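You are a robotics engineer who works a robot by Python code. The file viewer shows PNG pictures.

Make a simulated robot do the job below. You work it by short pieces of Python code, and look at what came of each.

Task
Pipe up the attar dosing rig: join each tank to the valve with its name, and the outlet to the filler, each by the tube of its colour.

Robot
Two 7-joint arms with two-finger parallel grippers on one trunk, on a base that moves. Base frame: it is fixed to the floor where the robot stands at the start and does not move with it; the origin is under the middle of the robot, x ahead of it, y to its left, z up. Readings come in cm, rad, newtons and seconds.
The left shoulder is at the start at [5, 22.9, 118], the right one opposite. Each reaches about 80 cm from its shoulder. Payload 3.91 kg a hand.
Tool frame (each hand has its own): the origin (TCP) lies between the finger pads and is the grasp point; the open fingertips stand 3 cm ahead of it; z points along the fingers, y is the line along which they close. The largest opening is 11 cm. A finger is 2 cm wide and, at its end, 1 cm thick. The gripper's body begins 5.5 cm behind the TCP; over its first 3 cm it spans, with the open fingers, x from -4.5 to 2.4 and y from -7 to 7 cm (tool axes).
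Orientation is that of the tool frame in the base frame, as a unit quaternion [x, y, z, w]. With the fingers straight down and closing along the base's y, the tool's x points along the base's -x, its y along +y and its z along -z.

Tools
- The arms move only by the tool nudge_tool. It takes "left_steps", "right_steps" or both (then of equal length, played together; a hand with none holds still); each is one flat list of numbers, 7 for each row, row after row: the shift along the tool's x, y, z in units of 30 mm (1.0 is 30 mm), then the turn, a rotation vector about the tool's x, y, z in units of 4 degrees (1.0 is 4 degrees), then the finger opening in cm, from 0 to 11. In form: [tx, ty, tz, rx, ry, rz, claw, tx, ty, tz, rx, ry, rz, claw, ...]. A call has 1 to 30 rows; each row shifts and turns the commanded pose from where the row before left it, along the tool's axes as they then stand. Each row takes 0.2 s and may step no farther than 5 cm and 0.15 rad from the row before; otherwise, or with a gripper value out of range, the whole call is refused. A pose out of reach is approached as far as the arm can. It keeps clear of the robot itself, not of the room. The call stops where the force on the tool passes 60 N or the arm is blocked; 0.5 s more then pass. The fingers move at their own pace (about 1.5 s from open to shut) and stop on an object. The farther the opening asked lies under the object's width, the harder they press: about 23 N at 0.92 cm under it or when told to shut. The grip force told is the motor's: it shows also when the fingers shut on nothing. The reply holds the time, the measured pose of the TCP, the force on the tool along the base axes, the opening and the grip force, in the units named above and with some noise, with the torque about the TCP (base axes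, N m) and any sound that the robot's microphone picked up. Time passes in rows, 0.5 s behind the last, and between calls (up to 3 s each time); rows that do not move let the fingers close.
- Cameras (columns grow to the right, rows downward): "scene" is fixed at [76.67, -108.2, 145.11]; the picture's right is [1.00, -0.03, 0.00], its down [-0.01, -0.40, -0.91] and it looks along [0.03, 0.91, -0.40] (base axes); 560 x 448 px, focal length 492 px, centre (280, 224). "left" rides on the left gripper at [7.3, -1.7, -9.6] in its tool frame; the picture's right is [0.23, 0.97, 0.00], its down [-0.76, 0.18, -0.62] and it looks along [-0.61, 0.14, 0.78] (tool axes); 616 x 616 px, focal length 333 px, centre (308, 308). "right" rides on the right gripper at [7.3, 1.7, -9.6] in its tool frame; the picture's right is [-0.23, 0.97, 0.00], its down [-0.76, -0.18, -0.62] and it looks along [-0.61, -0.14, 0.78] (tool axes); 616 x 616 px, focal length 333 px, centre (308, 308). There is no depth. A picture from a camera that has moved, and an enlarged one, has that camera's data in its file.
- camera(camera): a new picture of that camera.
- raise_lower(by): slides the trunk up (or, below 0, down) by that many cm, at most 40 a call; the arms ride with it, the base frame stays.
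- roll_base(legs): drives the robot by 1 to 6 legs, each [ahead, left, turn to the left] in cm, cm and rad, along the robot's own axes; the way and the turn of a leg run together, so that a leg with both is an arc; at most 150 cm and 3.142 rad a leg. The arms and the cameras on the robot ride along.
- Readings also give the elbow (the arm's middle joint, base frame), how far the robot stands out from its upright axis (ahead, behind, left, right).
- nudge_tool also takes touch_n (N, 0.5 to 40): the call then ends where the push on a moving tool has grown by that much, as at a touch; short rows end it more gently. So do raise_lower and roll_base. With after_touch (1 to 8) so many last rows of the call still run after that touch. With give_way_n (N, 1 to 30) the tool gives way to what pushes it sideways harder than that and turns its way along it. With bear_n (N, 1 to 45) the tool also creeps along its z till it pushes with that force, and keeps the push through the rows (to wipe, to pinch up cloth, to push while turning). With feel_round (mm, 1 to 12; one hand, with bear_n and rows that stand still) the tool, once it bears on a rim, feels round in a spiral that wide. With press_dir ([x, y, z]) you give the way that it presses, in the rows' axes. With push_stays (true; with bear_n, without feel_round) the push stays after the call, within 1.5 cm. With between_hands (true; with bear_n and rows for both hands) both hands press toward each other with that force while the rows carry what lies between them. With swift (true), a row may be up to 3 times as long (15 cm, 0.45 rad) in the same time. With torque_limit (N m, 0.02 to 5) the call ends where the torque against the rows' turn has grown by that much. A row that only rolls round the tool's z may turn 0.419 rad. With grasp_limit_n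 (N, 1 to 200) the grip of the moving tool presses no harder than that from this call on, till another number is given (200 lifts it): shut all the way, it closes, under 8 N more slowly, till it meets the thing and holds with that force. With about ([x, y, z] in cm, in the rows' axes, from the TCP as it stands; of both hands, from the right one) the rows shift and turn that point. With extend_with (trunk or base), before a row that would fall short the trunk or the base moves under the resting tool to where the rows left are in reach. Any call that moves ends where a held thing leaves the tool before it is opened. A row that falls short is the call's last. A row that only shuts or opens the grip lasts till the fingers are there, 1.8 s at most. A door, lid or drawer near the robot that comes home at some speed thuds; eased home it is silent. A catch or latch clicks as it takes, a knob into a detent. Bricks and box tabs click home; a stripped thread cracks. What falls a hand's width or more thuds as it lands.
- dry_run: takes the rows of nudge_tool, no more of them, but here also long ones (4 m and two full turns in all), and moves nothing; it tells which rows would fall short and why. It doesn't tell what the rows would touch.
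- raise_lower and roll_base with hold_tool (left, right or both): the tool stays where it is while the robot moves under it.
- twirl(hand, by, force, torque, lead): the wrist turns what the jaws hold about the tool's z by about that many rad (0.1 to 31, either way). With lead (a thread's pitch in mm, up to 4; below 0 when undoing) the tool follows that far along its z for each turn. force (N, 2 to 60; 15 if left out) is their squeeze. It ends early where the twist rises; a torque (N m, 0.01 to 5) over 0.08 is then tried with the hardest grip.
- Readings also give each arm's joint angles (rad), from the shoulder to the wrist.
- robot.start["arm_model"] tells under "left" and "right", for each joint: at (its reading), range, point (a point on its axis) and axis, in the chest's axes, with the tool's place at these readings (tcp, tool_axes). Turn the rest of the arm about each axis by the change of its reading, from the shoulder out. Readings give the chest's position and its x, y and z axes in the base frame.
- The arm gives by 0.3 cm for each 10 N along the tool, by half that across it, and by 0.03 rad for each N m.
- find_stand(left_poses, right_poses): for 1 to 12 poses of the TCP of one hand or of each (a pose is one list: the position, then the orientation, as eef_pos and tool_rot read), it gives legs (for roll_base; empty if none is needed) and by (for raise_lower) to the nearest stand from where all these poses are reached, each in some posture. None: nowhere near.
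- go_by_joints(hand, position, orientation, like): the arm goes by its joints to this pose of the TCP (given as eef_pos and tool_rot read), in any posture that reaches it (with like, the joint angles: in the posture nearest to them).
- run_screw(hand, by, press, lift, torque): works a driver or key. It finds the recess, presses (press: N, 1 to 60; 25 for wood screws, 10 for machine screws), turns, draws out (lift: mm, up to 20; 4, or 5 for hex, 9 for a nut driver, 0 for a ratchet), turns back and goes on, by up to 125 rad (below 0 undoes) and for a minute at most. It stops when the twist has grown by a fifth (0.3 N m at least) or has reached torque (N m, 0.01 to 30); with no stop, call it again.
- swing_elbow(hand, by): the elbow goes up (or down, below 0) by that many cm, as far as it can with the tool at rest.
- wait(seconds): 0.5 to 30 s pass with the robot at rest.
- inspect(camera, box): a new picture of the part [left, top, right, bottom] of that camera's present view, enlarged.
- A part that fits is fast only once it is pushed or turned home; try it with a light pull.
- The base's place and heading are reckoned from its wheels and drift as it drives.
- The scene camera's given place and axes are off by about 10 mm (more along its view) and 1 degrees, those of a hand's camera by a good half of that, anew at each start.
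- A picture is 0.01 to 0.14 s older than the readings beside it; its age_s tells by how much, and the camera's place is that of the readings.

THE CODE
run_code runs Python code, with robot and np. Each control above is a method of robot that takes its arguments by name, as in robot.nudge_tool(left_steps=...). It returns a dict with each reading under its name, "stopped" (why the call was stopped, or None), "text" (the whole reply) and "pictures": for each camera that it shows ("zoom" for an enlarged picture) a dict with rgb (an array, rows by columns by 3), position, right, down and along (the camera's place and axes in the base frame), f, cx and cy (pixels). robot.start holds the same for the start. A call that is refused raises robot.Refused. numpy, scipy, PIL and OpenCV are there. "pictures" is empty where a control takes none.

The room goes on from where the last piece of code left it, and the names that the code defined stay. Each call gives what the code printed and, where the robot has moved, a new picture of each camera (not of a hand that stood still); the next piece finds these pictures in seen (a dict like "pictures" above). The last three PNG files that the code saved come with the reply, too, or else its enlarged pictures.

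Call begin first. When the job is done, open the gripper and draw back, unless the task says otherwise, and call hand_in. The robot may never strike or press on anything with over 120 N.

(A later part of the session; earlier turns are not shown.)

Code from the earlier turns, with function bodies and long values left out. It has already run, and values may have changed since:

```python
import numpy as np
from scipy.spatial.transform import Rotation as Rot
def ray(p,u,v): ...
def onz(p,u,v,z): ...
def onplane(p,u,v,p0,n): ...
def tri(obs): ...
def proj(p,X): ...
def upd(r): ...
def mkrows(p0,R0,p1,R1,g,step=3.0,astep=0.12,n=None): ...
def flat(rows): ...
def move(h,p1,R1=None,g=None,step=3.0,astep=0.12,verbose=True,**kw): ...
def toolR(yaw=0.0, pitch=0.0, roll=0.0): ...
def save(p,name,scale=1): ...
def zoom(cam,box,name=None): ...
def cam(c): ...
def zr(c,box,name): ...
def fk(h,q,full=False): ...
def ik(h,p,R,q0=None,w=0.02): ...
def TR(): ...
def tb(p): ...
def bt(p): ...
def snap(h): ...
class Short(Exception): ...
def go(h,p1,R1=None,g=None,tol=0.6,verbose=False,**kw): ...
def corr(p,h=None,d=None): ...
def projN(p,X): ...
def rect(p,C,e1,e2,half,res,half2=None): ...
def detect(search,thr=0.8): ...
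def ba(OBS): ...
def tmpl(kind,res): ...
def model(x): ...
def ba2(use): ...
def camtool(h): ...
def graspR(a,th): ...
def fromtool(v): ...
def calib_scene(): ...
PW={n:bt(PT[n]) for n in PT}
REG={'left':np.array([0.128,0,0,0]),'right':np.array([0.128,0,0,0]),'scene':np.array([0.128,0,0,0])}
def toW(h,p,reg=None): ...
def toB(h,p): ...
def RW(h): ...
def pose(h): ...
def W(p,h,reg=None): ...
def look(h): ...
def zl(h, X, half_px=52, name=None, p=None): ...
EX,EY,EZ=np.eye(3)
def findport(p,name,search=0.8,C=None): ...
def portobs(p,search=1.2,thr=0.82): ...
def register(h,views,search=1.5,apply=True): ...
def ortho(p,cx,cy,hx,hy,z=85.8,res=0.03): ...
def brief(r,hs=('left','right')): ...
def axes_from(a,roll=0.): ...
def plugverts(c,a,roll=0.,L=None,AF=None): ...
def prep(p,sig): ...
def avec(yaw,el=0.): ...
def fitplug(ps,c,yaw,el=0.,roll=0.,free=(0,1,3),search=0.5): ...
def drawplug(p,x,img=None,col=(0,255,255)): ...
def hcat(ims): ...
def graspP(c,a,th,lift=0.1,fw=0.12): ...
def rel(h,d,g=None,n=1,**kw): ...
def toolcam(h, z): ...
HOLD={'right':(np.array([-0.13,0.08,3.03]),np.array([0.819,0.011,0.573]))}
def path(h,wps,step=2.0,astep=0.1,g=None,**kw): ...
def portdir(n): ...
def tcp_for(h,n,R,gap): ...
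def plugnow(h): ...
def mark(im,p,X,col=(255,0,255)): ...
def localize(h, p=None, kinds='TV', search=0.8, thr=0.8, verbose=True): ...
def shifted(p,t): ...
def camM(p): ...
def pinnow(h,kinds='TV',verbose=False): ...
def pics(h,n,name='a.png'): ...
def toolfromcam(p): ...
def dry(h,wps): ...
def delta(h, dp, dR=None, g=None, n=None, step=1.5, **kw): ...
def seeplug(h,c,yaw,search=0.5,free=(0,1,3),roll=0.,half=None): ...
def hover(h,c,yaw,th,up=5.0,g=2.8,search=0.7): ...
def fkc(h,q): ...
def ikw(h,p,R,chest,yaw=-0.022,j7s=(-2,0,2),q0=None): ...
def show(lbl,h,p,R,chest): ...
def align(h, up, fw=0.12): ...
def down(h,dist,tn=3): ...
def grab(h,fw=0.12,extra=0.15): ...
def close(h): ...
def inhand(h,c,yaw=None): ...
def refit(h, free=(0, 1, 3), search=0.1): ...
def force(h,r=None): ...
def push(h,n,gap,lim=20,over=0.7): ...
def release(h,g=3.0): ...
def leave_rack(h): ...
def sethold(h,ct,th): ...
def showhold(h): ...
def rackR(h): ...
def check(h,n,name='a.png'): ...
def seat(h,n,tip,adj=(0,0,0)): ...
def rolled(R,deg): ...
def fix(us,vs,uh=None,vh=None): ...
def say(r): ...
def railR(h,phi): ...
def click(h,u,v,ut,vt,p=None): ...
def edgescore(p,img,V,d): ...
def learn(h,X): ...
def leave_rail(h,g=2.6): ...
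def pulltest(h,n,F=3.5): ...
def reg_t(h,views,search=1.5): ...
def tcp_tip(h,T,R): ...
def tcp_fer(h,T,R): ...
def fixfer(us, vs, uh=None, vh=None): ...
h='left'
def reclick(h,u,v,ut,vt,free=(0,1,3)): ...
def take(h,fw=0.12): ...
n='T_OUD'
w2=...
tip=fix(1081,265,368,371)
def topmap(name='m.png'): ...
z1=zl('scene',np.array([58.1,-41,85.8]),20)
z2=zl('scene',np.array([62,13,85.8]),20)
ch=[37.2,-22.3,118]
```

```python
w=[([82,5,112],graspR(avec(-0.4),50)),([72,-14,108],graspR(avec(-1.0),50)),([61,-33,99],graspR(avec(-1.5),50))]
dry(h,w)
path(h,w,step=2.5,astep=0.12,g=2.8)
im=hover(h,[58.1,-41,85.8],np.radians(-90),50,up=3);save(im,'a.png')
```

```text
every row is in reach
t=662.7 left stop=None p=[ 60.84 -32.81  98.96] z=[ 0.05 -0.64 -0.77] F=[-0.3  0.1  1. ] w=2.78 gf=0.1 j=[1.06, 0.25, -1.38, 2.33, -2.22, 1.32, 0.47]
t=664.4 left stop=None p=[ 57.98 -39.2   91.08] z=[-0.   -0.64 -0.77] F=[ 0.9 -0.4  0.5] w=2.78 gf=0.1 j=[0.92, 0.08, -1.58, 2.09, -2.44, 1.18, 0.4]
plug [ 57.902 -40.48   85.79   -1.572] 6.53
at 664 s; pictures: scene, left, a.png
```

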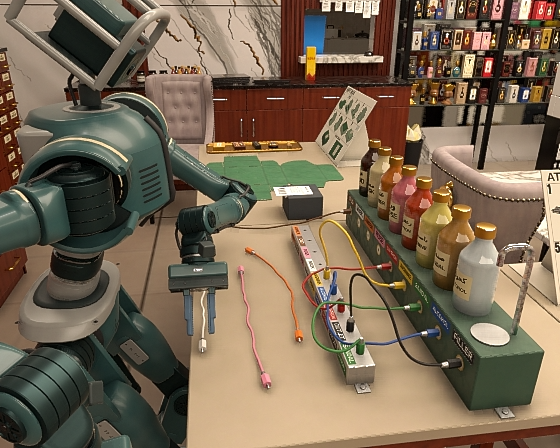

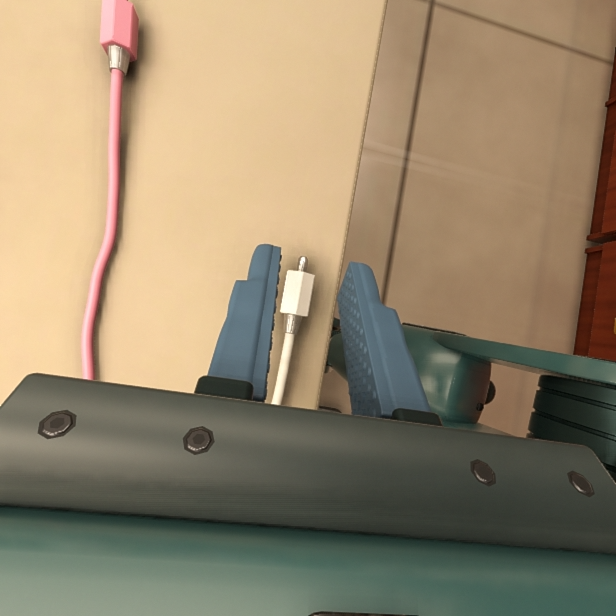

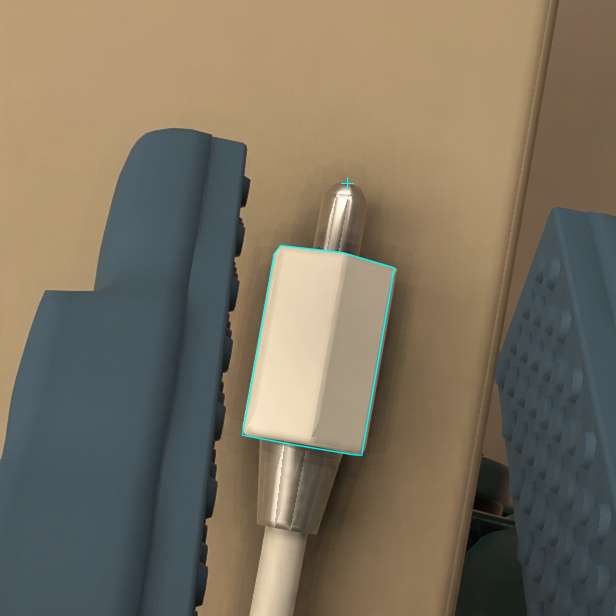

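```python
im=take(h);save(im,'a.png')
```

```text
t=666.6 left stop=None p=[ 58.14 -38.69  88.01] z=[-0.   -0.65 -0.76] F=[-0.  -0.1 -0.1] w=2.78 gf=0.0 j=[0.88, 0.13, -1.63, 2.06, -2.49, 1.09, 0.38]
open: tcp z 88.02 / 88.12 in tool [-0.22  0.01  2.75] [ 0.761 -0.002  0.648] 6.79
t=668.4 left stop=None p=[ 58.15 -38.78  88.13] z=[-0.   -0.65 -0.76] F=[-0.3 -0.9 -0.2] w=1.49 gf=22.6 j=[0.88, 0.13, -1.63, 2.06, -2.49, 1.09, 0.38]
at 668 s; pictures: scene, left, a.png
```

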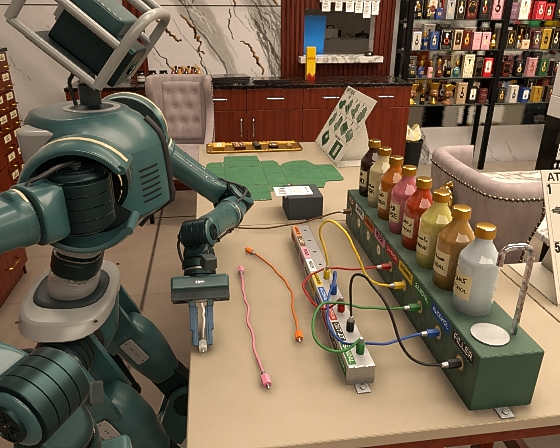

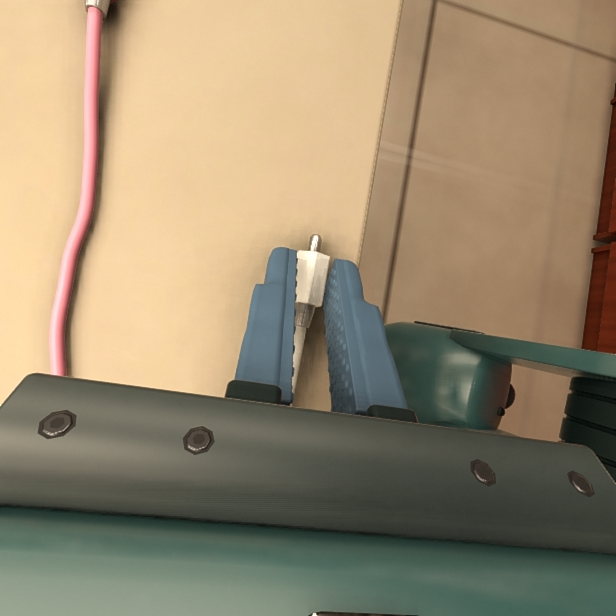

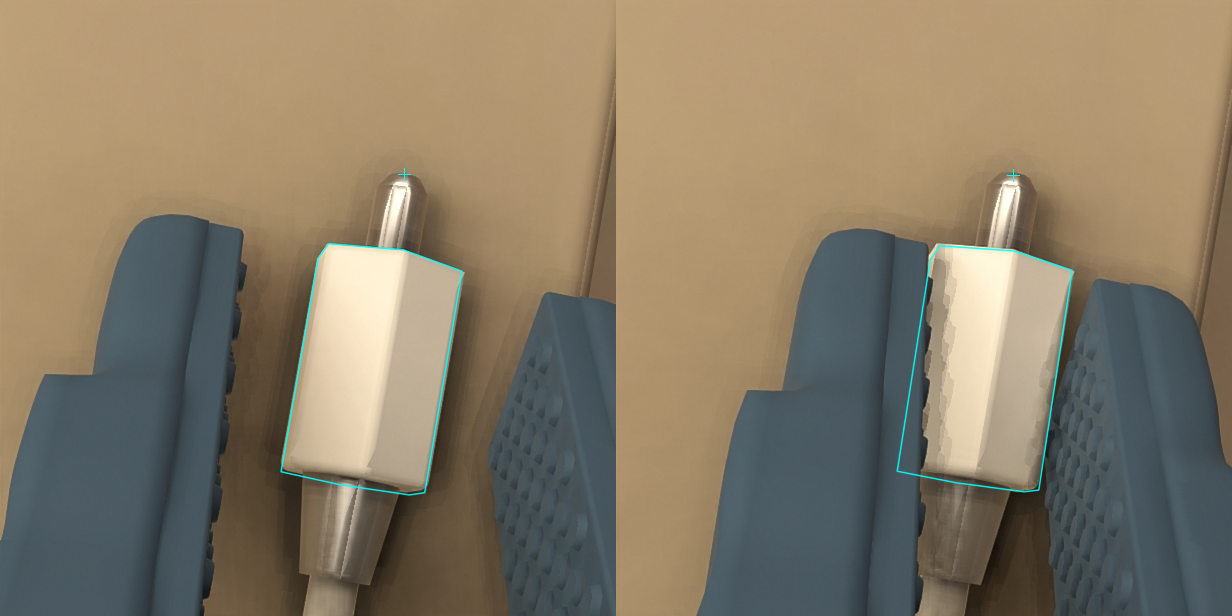

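```python
w=[([58.6,-37.5,92],None),([60.5,-32,100],None),([64,-22,112],graspR(avec(-1.4),50)),([68,-10,123],graspR(avec(-1.0),50)),([72,0,128],graspR(avec(-0.6),50))]
dry(h,w)
path(h,w,step=1.8)
n='T_MUSK';Ri=rackR(h)
w2=[([72,0.5,124],None),([79,1.0,119],graspR(avec(-0.4),50)),([87,1.2,109],graspR(avec(-0.2),50)),([91,1,100],Ri),(tcp_for(h,n,Ri,3),Ri),(tcp_for(h,n,Ri,1.0),Ri)]
dry(h,w2)
robot.wait(seconds=2);za=topmap()
```

```text
every row is in reach
t=676.5 left stop=None p=[ 71.91  -0.07 128.02] z=[ 0.53 -0.36 -0.77] F=[-1.1  0.5 -0.7] w=1.49 gf=22.8 j=[1.65, 1.09, -0.58, 2.18, -1.29, 1.8, 0.6]
every row is in reach
at 679 s; pictures: scene, left, m.png
```

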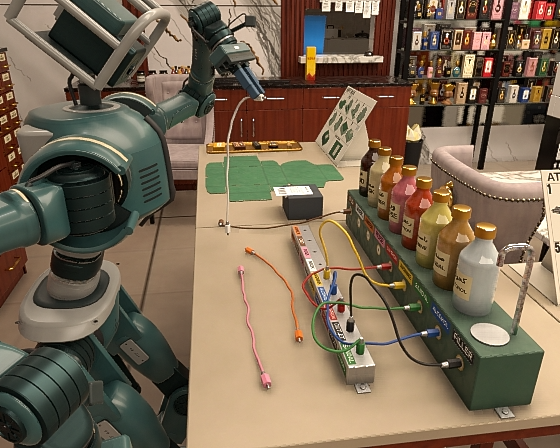

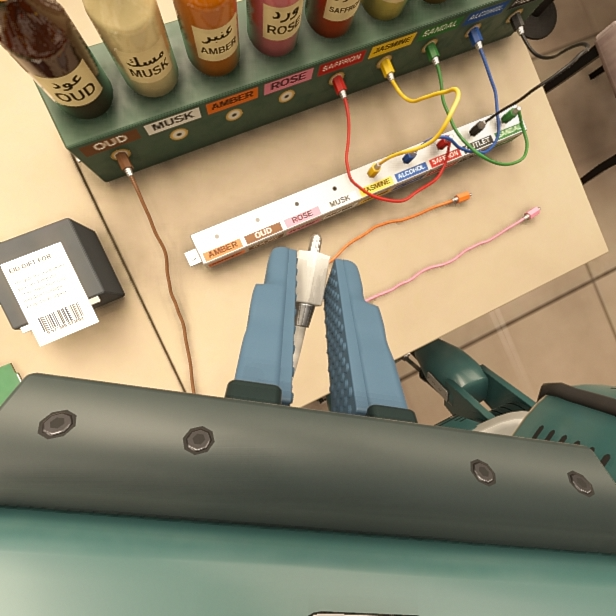

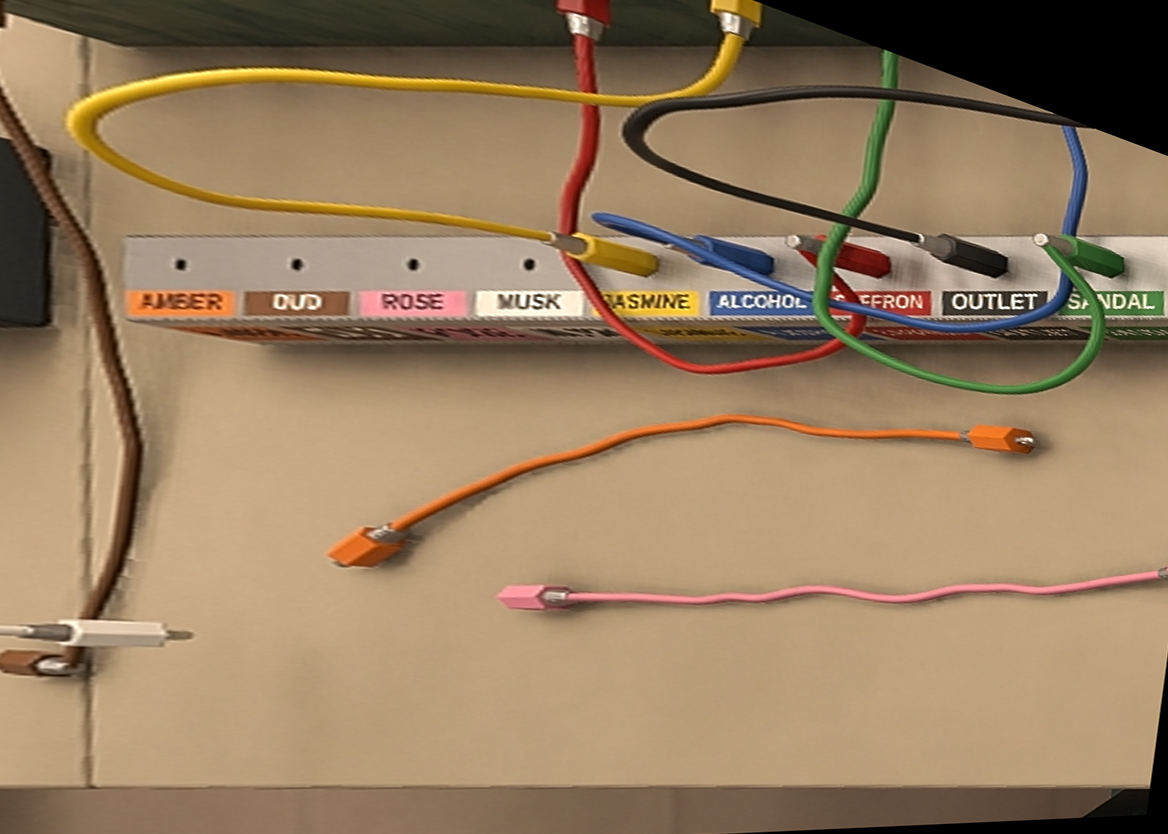

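```python
path(h,[([70.5,4,128],None)],step=0.8);robot.wait(seconds=1.5)
w2=[([70.5,4,124.5],None),([73,0,121],None),([79,-1.5,117],graspR(avec(-0.4),50)),([87,0.5,109],graspR(avec(-0.2),50)),([91,1,100],Ri),(tcp_for(h,n,Ri,3),Ri),(tcp_for(h,n,Ri,1.0),Ri)]
path(h,w2[:2],step=1.0);path(h,w2[2:],step=1.6); tip=check(h,n)
```

```text
t=681.3 left stop=None p=[ 70.47   3.98 128.04] z=[ 0.53 -0.36 -0.77] F=[-0.3 -1.  -0.7] w=1.49 gf=23.2 j=[1.58, 1.25, -0.5, 2.17, -1.2, 1.79, 0.48]
t=685.4 left stop=None p=[ 73.02   0.14 121.  ] z=[ 0.53 -0.36 -0.77] F=[-0.1  0.2  0.2] w=1.49 gf=23.4 j=[1.38, 1.26, -0.58, 2.35, -1.38, 1.57, 0.53]
t=691.3 left stop=None p=[95.82  0.78 93.51] z=[ 0.64 -0.01 -0.77] F=[-0.8 -0.1  0.2] w=1.49 gf=22.6 j=[0.98, 0.84, -1.1, 1.75, -2.47, 1.18, 0.9]
loc ['T_MUSK', 'T_AMBER'] [-0.03  0.08 -0.01] 0.02
tip-port [-1.09 -0.17  0.06] [1.    0.005 0.   ]
at 692 s; pictures: scene, left, a.png
```

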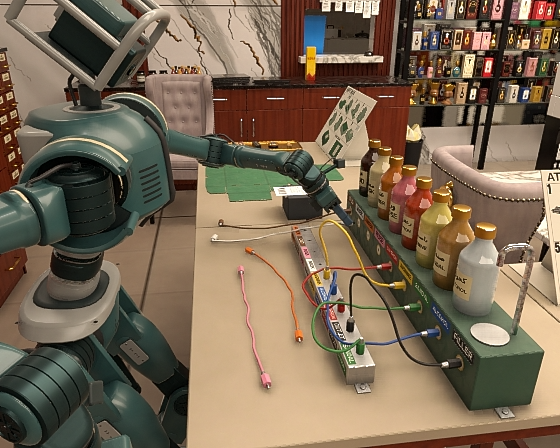

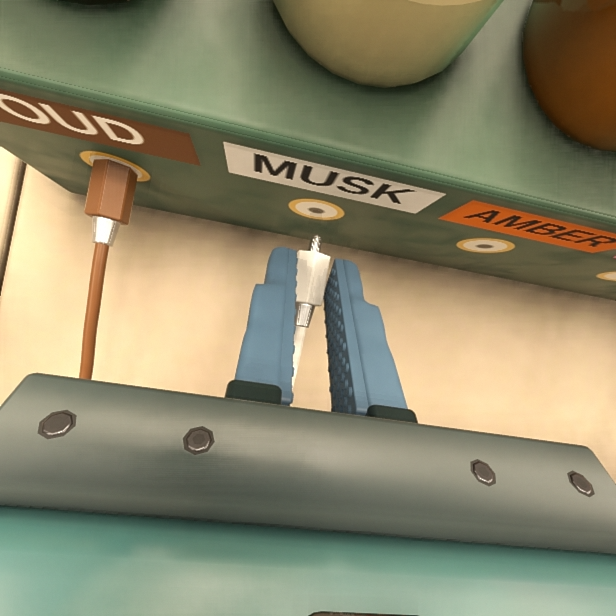

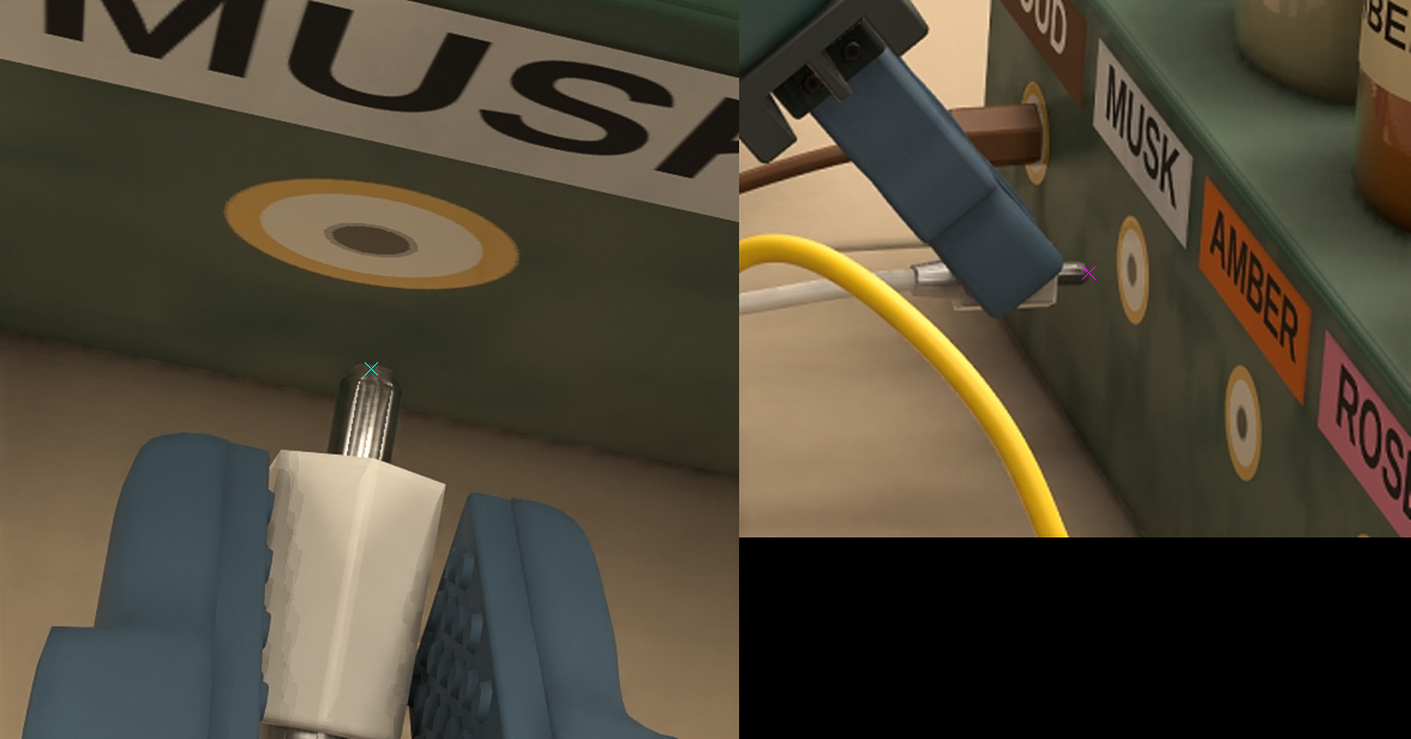

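```python
tip=fix(1089,272,371,369)
if seat(h,n,tip): leave_rack(h)
za=topmap()
```

```text
fixed [-0.    0.01  0.01] [0. 0.]
travel 1.38 (seat at 1.37) F=[-16.7   1.2   1.3]
  >> heard: snap
pull 4.6 N, moved 0.08
T_MUSK seated
t=704.1 left stop=None p=[ 90.1    1.07 105.37] z=[ 0.64 -0.01 -0.77] F=[0.7 0.  0.8] w=2.97 gf=0.0 j=[1.14, 0.96, -0.98, 2.05, -2.26, 1.48, 0.94]
at 704 s; pictures: scene, left, a.png, m.png
```

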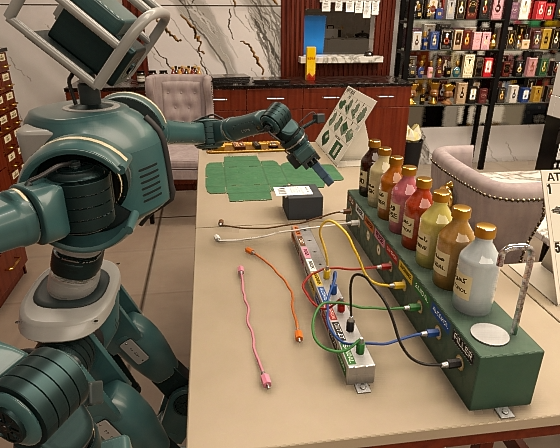

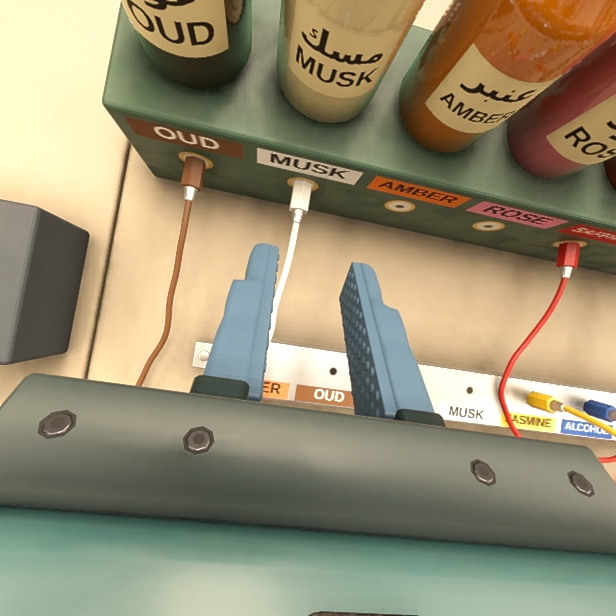

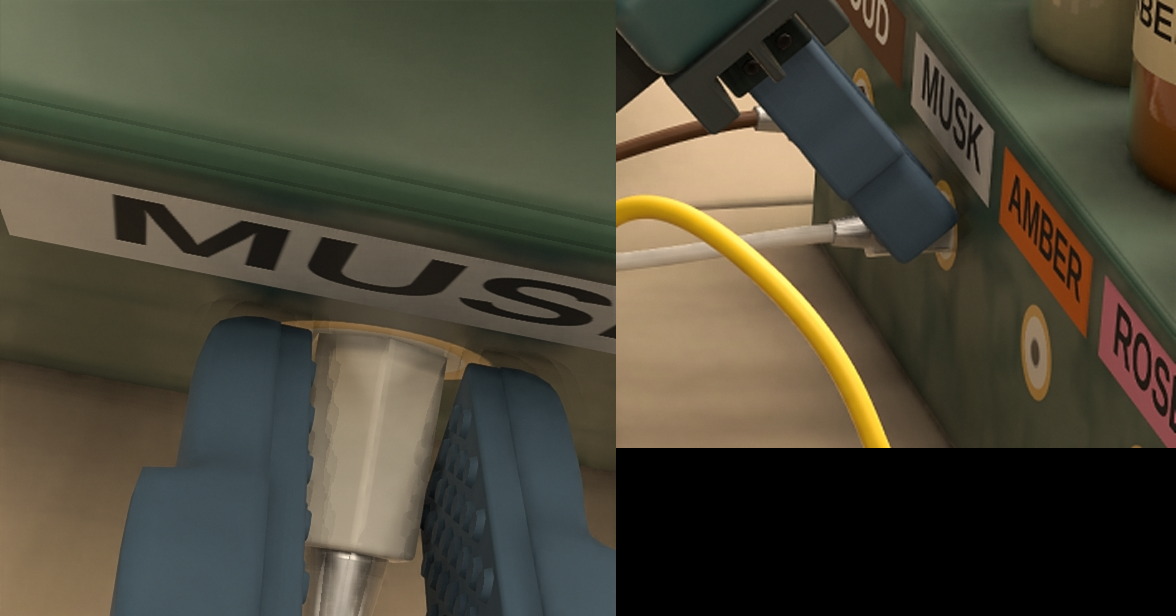

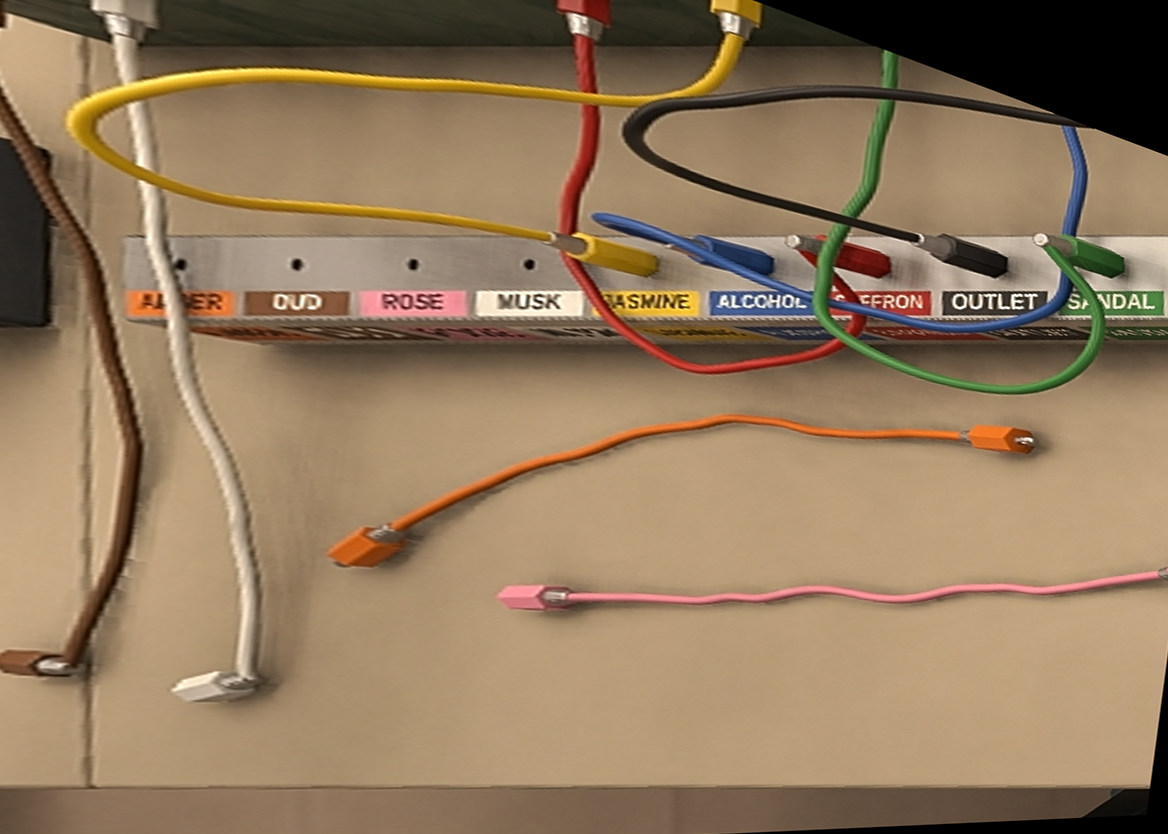

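```python
ch=[37.2,-22.3,118]
a=avec(np.radians(122))
show('orange+','right',graspP([70.3,-1.8,85.8],a,50),graspR(a,50),ch)
show('hover','right',graspP([70.3,-1.8,85.8],a,50)+[0,0,4],graspR(a,50),ch)
for P,yaw in (([70,-6,105],1.9),([70,-10,120],1.3),([72,-8,128],0.7),([79,-8,117],0.4),([87,-7.4,109],0.2),([96,-7.4,93.4],0),([98,-7.4,93.4],0)):
    show(str(P),'right',np.array(P,float),graspR(avec(yaw),50),ch)
print('valves')
def railtest(h,n,phi,th=46):
    t=np.radians(90-th);f=avec(np.radians(phi))
    t=np.radians(th)
    z=np.sin(t)*f-np.cos(t)*EZ;x=-np.cos(t)*f-np.sin(t)*EZ
    R=Rot.from_matrix(np.array([x,np.cross(z,x),z]).T)
    return R
print(railR('left',0).as_matrix().round(2), HOLD)
for nn in ('V_MUSK','V_ROSE','V_AMBER','V_OUD'):
    for hh in ('right','left'):
        R=railR('left',0);P=tcp_for('left',nn,R,0);show(nn,hh,P,R,ch)
for c,yaw in (([61.8,7.6,85.8],100),([63.3,19.3,85.8],92)):
    a=avec(np.radians(yaw))
    for chy in (-22.3,-10):
        show(str(c),'right',graspP(c,a,46),graspR(a,46),[37.2,chy,118])
```

```text
orange+ right [37.2, -22.3, 118] margin 0.36 q=[ 1.13 -0.05 -1.53  1.34 -1.47  1.05 -0.93] elbow=[ 70. -43. 105.]
hover right [37.2, -22.3, 118] margin 0.37 q=[ 1.22 -0.03 -1.53  1.4  -1.41  1.06 -0.86] elbow=[ 71. -43. 108.]
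[70, -6, 105] right [37.2, -22.3, 118] margin 0.52 q=[ 1.57  0.12 -1.52  1.73 -1.33  0.96 -0.38] elbow=[ 73. -48. 118.]
[70, -10, 120] right [37.2, -22.3, 118] margin 0.59 q=[ 1.97  0.24 -1.39  1.93 -1.42  1.05  0.49] elbow=[ 70. -51. 130.]
[72, -8, 128] right [37.2, -22.3, 118] margin 0.46 q=[ 2.28  0.06 -1.4   1.68 -1.44  1.29  1.06] elbow=[ 65. -46. 139.]
[79, -8, 117] right [37.2, -22.3, 118] margin 0.36 q=[ 2.11 -0.04 -1.62  1.67 -1.73  1.28  1.39] elbow=[ 68. -43. 134.]
[87, -7.4, 109] right [37.2, -22.3, 118] margin 0.26 q=[ 1.85 -0.14 -1.69  1.41 -1.97  1.32  1.43] elbow=[ 71. -40. 126.]
[96, -7.4, 93.4] right [37.2, -22.3, 118] margin 0.06 q=[ 1.42 -0.34 -1.74  0.82 -2.29  1.17  1.37] elbow=[ 70. -34. 113.]
[98, -7.4, 93.4] right [37.2, -22.3, 118] margin 0.01 q=[ 1.4  -0.4  -1.71  0.66 -2.28  1.11  1.27] elbow=[ 69. -32. 113.]
valves
[[-0.64  0.    0.77]
 [ 0.01  1.    0.01]
 [-0.77  0.01 -0.64]] {'right': (array([-0.22854887,  0.03081128,  3.04499559]), array([0.73131714, 0.0099995 , 0.68196426])), 'left': (array([-0.31885405,  0.0109801 ,  2.90428916]), array([ 0.76589128, -0.019996  ,  0.64265909]))}
V_MUSK right [37.2, -22.3, 118] margin 0.44 q=[ 1.37  0.1  -1.82  1.81  0.46 -1.56  1.85] elbow=[ 72. -47. 111.]
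V_MUSK left [37.2, -22.3, 118] margin 0.44 q=[ 1.33  0.45 -1.79  2.08  0.36 -1.57  1.77] elbow=[ 71.  12. 111.]
V_ROSE right [37.2, -22.3, 118] margin 0.30 q=[ 1.28 -0.1  -1.73  1.6   0.41 -1.6   1.76] elbow=[ 71. -41. 109.]
V_ROSE left [37.2, -22.3, 118] margin 0.32 q=[ 1.15  0.7  -1.62  2.19  0.25 -1.51  1.59] elbow=[ 66.  19. 108.]
V_AMBER right [37.2, -22.3, 118] NONE
V_AMBER left [37.2, -22.3, 118] margin 0.24 q=[ 0.83  1.16 -1.27  2.28  0.26 -1.17  1.34] elbow=[ 54.  28. 109.]
V_OUD right [37.2, -22.3, 118] margin 0.10 q=[ 1.14 -0.3  -1.6   1.32  0.27 -1.59  1.61] elbow=[ 68. -35. 106.]
V_OUD left [37.2, -22.3, 118] margin 0.25 q=[ 0.97  0.94 -1.42  2.26  0.22 -1.37  1.43] elbow=[ 60.  24. 107.]
[61.8, 7.6, 85.8] right [37.2, -22.3, 118] margin 0.18 q=[ 0.98 -0.22 -1.61  1.5  -2.11  0.85 -0.06] elbow=[ 67. -37. 101.]
[61.8, 7.6, 85.8] right [37.2, -10, 118] margin 0.58 q=[ 0.98  0.18 -1.61  1.93 -2.14  0.87 -0.04] elbow=[ 67. -37. 101.]
[63.3, 19.3, 85.8] right [37.2, -22.3, 118] NONE
[63.3, 19.3, 85.8] right [37.2, -10, 118] margin 0.21 q=[ 1.   -0.19 -1.64  1.55 -2.25  0.85  0.17] elbow=[ 67. -26. 102.]
at 704 s; pictures: none, as the robot has not moved
```

```python
path('left',[([80,8,112],graspR(avec(-0.3),60)),([70,16,112],graspR(avec(-0.6),70)),([64,28,112],graspR(avec(-1.2),80))],step=2.5,astep=0.12)
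r=robot.wait(seconds=0.5);print(r['text'])
```

```text
t=708.2 left stop=None p=[ 64.    27.9  111.97] z=[ 0.06 -0.16 -0.98] F=[ 0.7 -0.1 -0.5] w=2.97 gf=0.0 j=[1.25, 1.97, -0.95, 1.92, -1.18, 1.75, -1.13]
clock: 708.7
left_eef_pos: [59.87, 35.68, 112.07]
left_tool_rot: [0.857, -0.507, 0.073, 0.043]
left_force: [0.7, 0.3, 0.1]
left_mean force: [0.14, 0.29, 0.08]
left_wrist_torque: [0.0, 0.02, -0.01]
left_gripper_width: 2.97
left_finger_force: 0.0
left_joint angles: [1.248, 1.969, -0.949, 1.916, -1.182, 1.754, -1.124]
left_elbow: [29.44, 34.18, 122.93]
right_eef_pos: [58.29, -77.21, 96.0]
right_tool_rot: [0.592, 0.805, 0.031, 0.032]
right_force: [0.2, -0.1, 0.7]
right_mean force: [0.05, 0.24, -0.49]
right_wrist_torque: [0.03, -0.02, -0.01]
right_gripper_width: 2.76
right_finger_force: 0.1
right_joint angles: [1.571, 2.344, -1.677, 1.878, -1.56, 1.395, -2.239]
right_elbow: [29.19, -65.28, 117.91]
trunk travel left (down, up): [-40.0, 10.3]
robot x, y, heading: [39.53, -17.3, 0.102]
stands out: [31.6, 29.5, 58.9, 66.3]
chest position: [39.65, -17.18, 118.29]
chest axes: [[0.9946, 0.1042, 0.0], [-0.1042, 0.9946, 0.0], [0.0, 0.0, 1.0]]
stops so far: 1
at 709 s; pictures: scene, left
```

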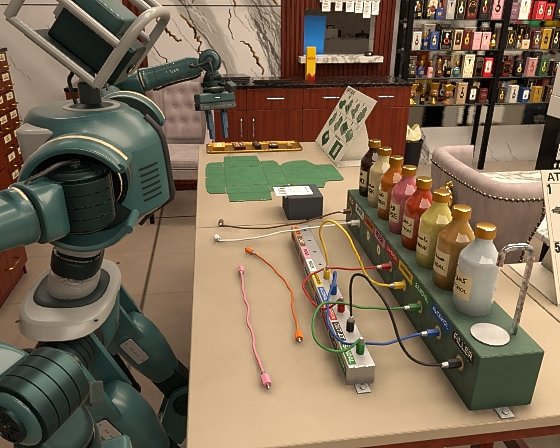

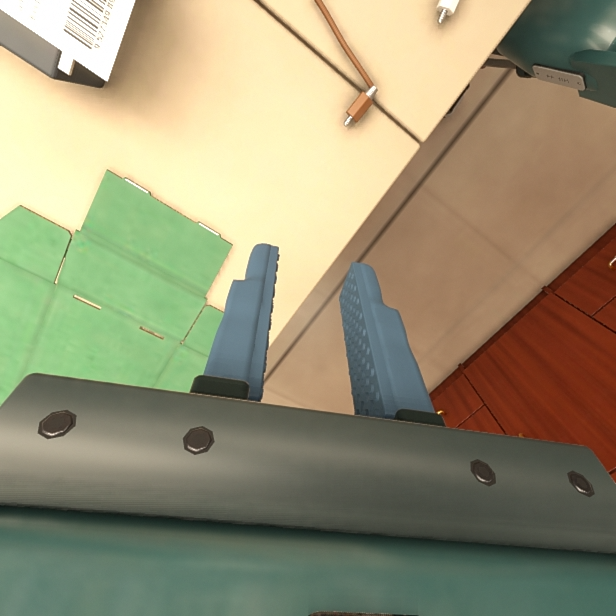

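```python
h='right'
w=[([56,-82,104],None),([62,-72,110],graspR(avec(1.2),75)),([66,-58,114],graspR(avec(1.0),60))]
dry(h,w);path(h,w,step=2.5,astep=0.12,g=2.8)
r=upd(robot.roll_base(legs=[[-0.3,11.0,0]]));print(r['stopped']);say(r)
print(toW(h,r['chest position']) if 'chest position' in r else r.keys())
p1=look('right');save(p1,'a.png')
reg_t('right',[p1]);print(pose('right')[0],pose('left')[0])
```

```text
every row is in reach
t=712.7 right stop=None p=[ 65.94 -58.2  114.07] z=[ 0.27  0.42 -0.87] F=[-0.8 -0.2  0. ] w=2.76 gf=0.1 j=[1.57, 1.83, -1.09, 2.21, -0.99, 1.5, -0.55]
None
[ 37.07496142 -11.01570507 118.04      ]
Traceback (most recent call last):
  File "code121", line 7, in <module>
    reg_t('right',[p1]);print(pose('right')[0],pose('left')[0])
    ~~~~~^^^^^^^^^^^^^^
  File "code88", line 7, in reg_t
    s=least_squares(ff,REG[h][1:],loss='soft_l1',f_scale=0.7)
  File "code88", line 6, in ff
    def ff(t): return np.concatenate([projN(W(raw,h,np.r_[REG[h][0],t]),PW[o[0]])-o[1] for raw,o in obs])
                      ~~~~~~~~~~~~~~^^^^^^^^^^^^^^^^^^^^^^^^^^^^^^^^^^^^^^^^^^^^^^^^^^^^^^^^^^^^^^^^^^^^^
ValueError: need at least one array to concatenate
at 715 s; pictures: scene, right, left, a.png
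```

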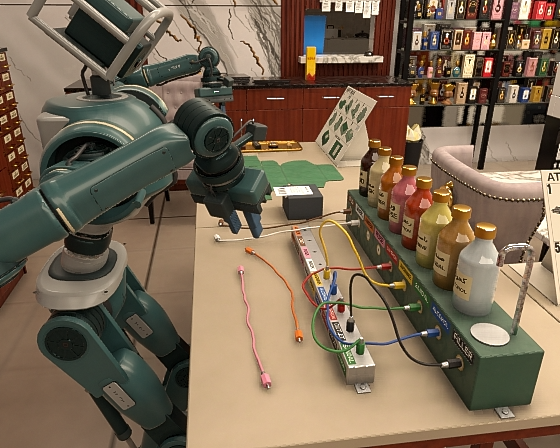

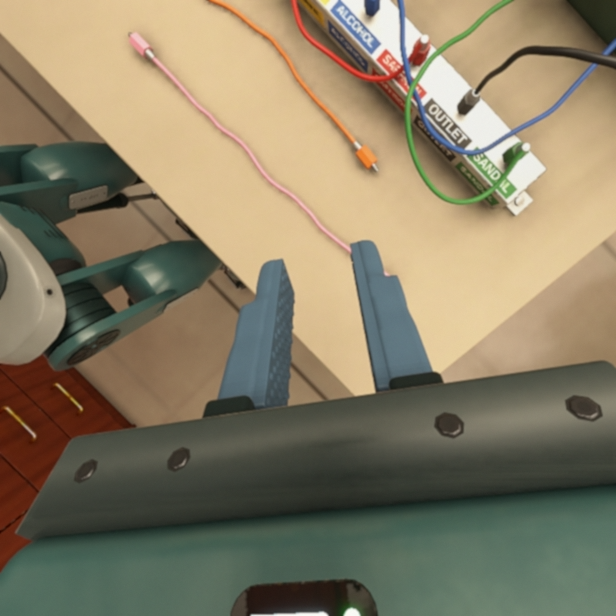

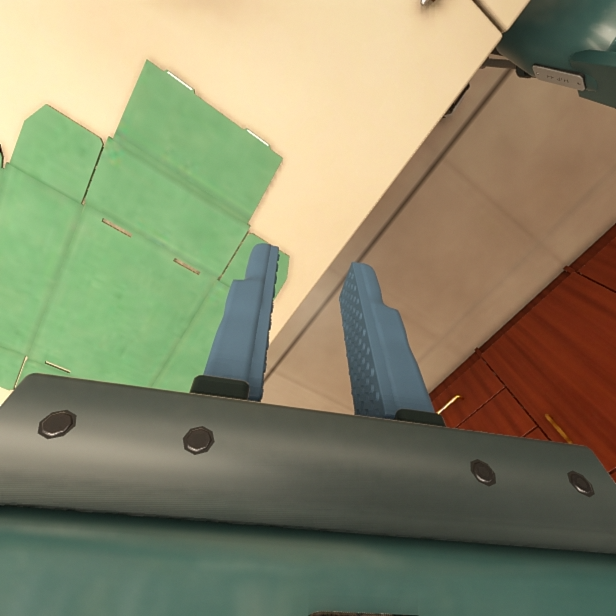

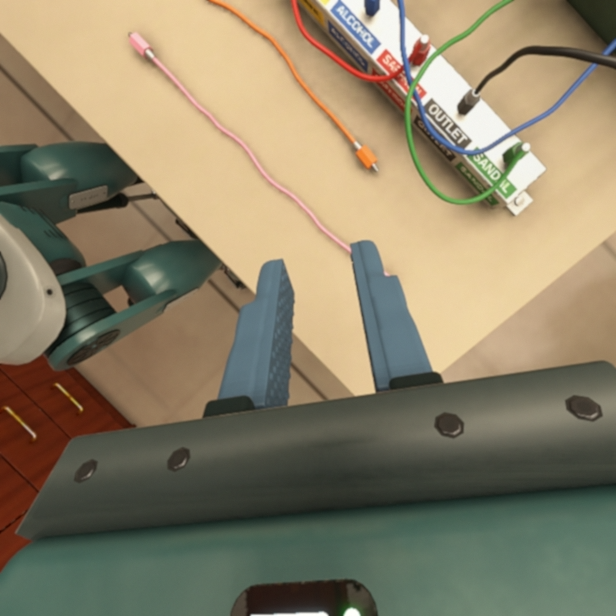

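```python
w=[([68,-30,114],graspR(avec(0.9),55)),([76,-10,110],graspR(avec(0.4),50))]
dry(h,w);path(h,w,step=2.5,astep=0.12)
robot.wait(seconds=0.5)
p1=look('right');print([o[0] for o in portobs(p1,1.5)])
print(REG);reg_t('right',[p1]);print(pose('right')[0],pose('left')[0])
p1=W(p1['raw'],h);im=p1['rgb'].copy()
for k in PW: im=mark(im,p1,PW[k])
save(im,'a.png',1.6)
```

```text
every row is in reach
t=718.2 right stop=None p=[ 75.83  -9.96 110.09] z=[ 0.59  0.25 -0.77] F=[-0.3 -0.3 -0.1] w=2.76 gf=0.0 j=[1.66, 0.36, -1.4, 2.22, -2.08, 1.58, 1.41]
['T_AMBER', 'T_ROSE', 'V_OUD', 'V_ROSE', 'V_MUSK']
{'left': array([ 0.128     , -0.06782092, -0.13705948,  0.1       ]), 'right': array([ 0.128     , -0.06782092, -0.13705948,  0.1       ]), 'scene': array([0.128, 0.   , 0.   , 0.   ])}
right 5 reg [0.046 0.077 0.144] rms 0.13
[ 75.68646232 -10.1615331  110.04621365] [ 63.81091347  38.73439863 111.95621365]
at 719 s; pictures: scene, right, a.png
```

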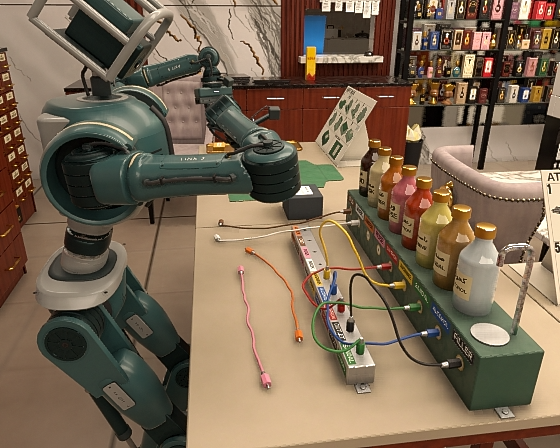

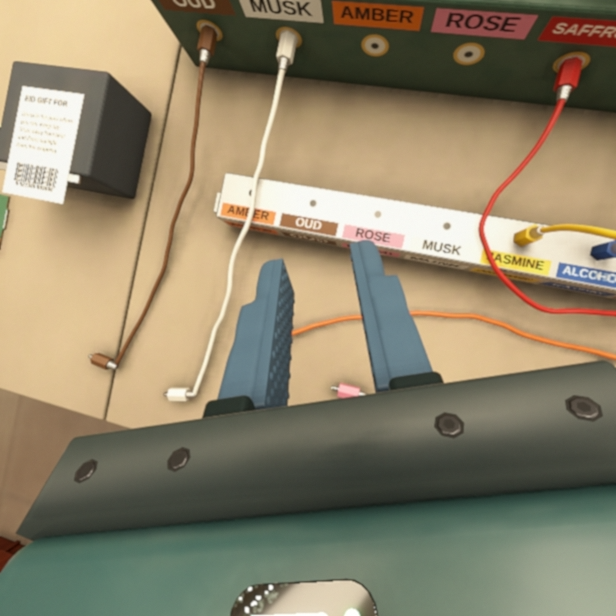

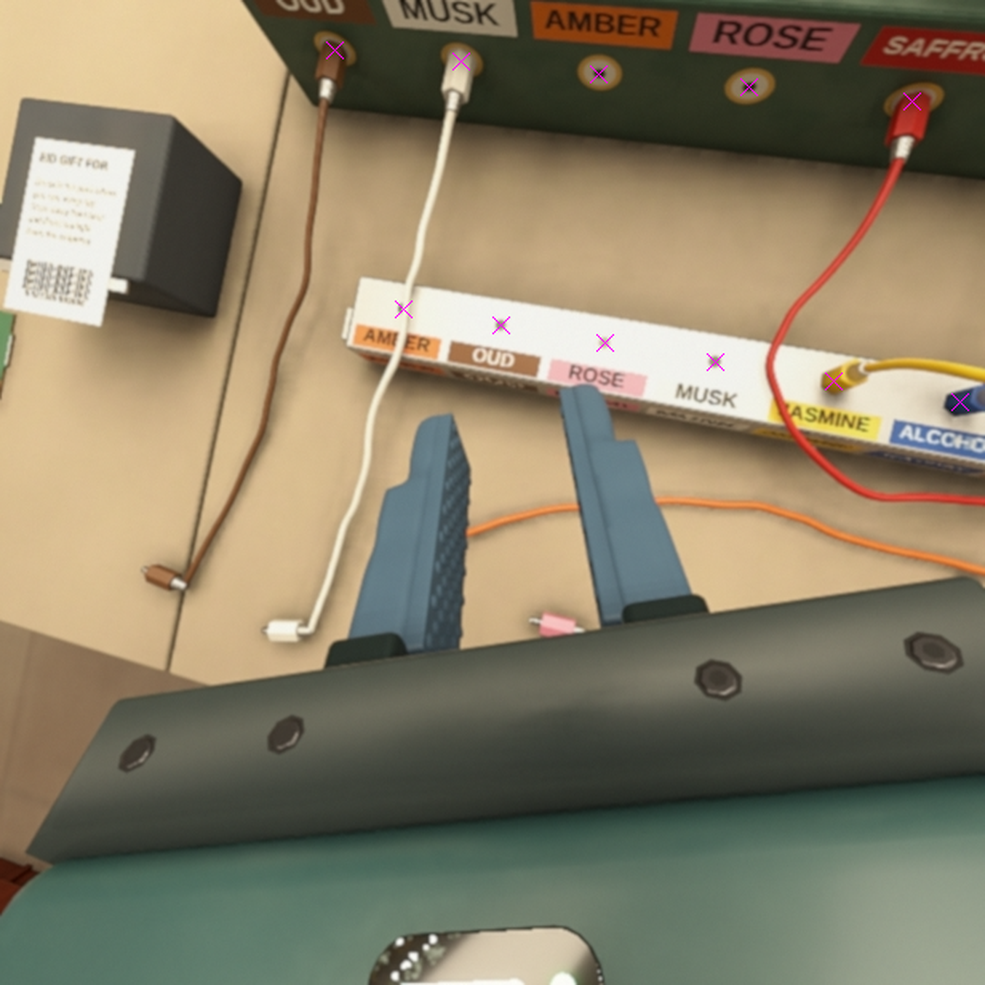

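```python
w=[([74,-7,104],graspR(avec(1.2),50)),([72,-5,98],graspR(avec(np.radians(122)),50))]
dry(h,w);path(h,w,step=2.5,astep=0.12)
im=hover(h,[70.3,-1.8,85.8],np.radians(122),50,up=3);save(im,'a.png')
```

```text
every row is in reach
t=722.1 right stop=None p=[72.17 -5.03 98.02] z=[-0.35  0.55 -0.76] F=[-0.7  0.2 -0.8] w=2.76 gf=0.1 j=[1.31, 0.36, -1.44, 1.75, -1.28, 1.16, -0.88]
t=723.2 right stop=None p=[71.19 -3.21 90.88] z=[-0.34  0.55 -0.76] F=[ 1.   0.5 -0.2] w=2.76 gf=0.1 j=[1.21, 0.31, -1.55, 1.69, -1.38, 1.04, -0.92]
plug [70.335 -1.966 85.79   2.145] 6.64
at 723 s; pictures: scene, right, a.png
```

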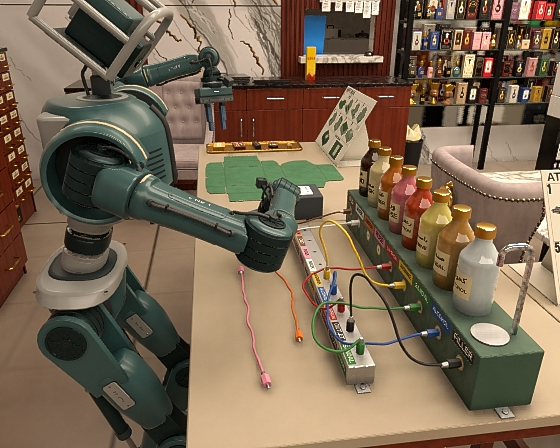

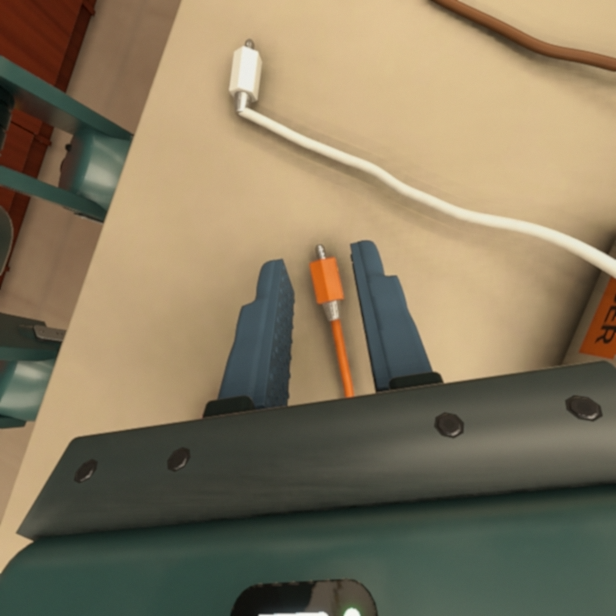

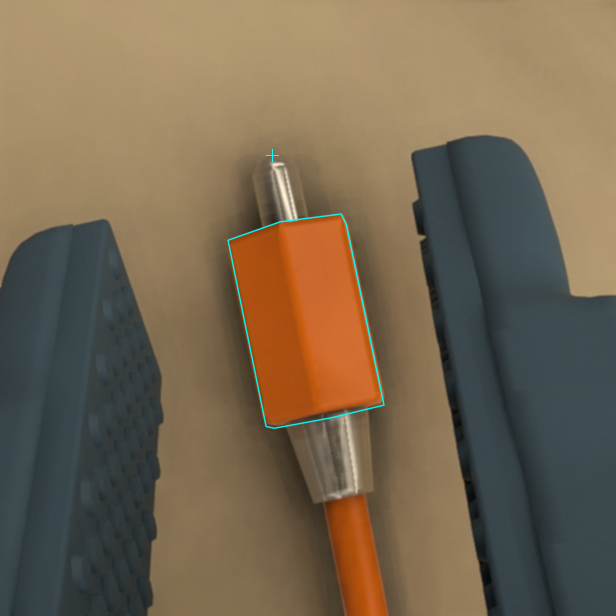

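```python
im=take(h,fw=0.15);save(im,'a.png')
```

```text
t=725.3 right stop=None p=[71.3  -3.48 88.01] z=[-0.35  0.54 -0.77] F=[ 0.   0.  -0.3] w=2.76 gf=0.0 j=[1.17, 0.3, -1.57, 1.64, -1.4, 1.04, -0.99]
open: tcp z 88.15 / 88.12 in tool [-0.17 -0.04  2.92] [ 0.77  -0.005  0.638] 6.64
t=727.1 right stop=None p=[71.34 -3.42 88.13] z=[-0.35  0.54 -0.77] F=[0.1 0.1 1. ] w=1.45 gf=23.5 j=[1.17, 0.3, -1.57, 1.64, -1.4, 1.04, -0.99]
at 727 s; pictures: scene, right, a.png
```

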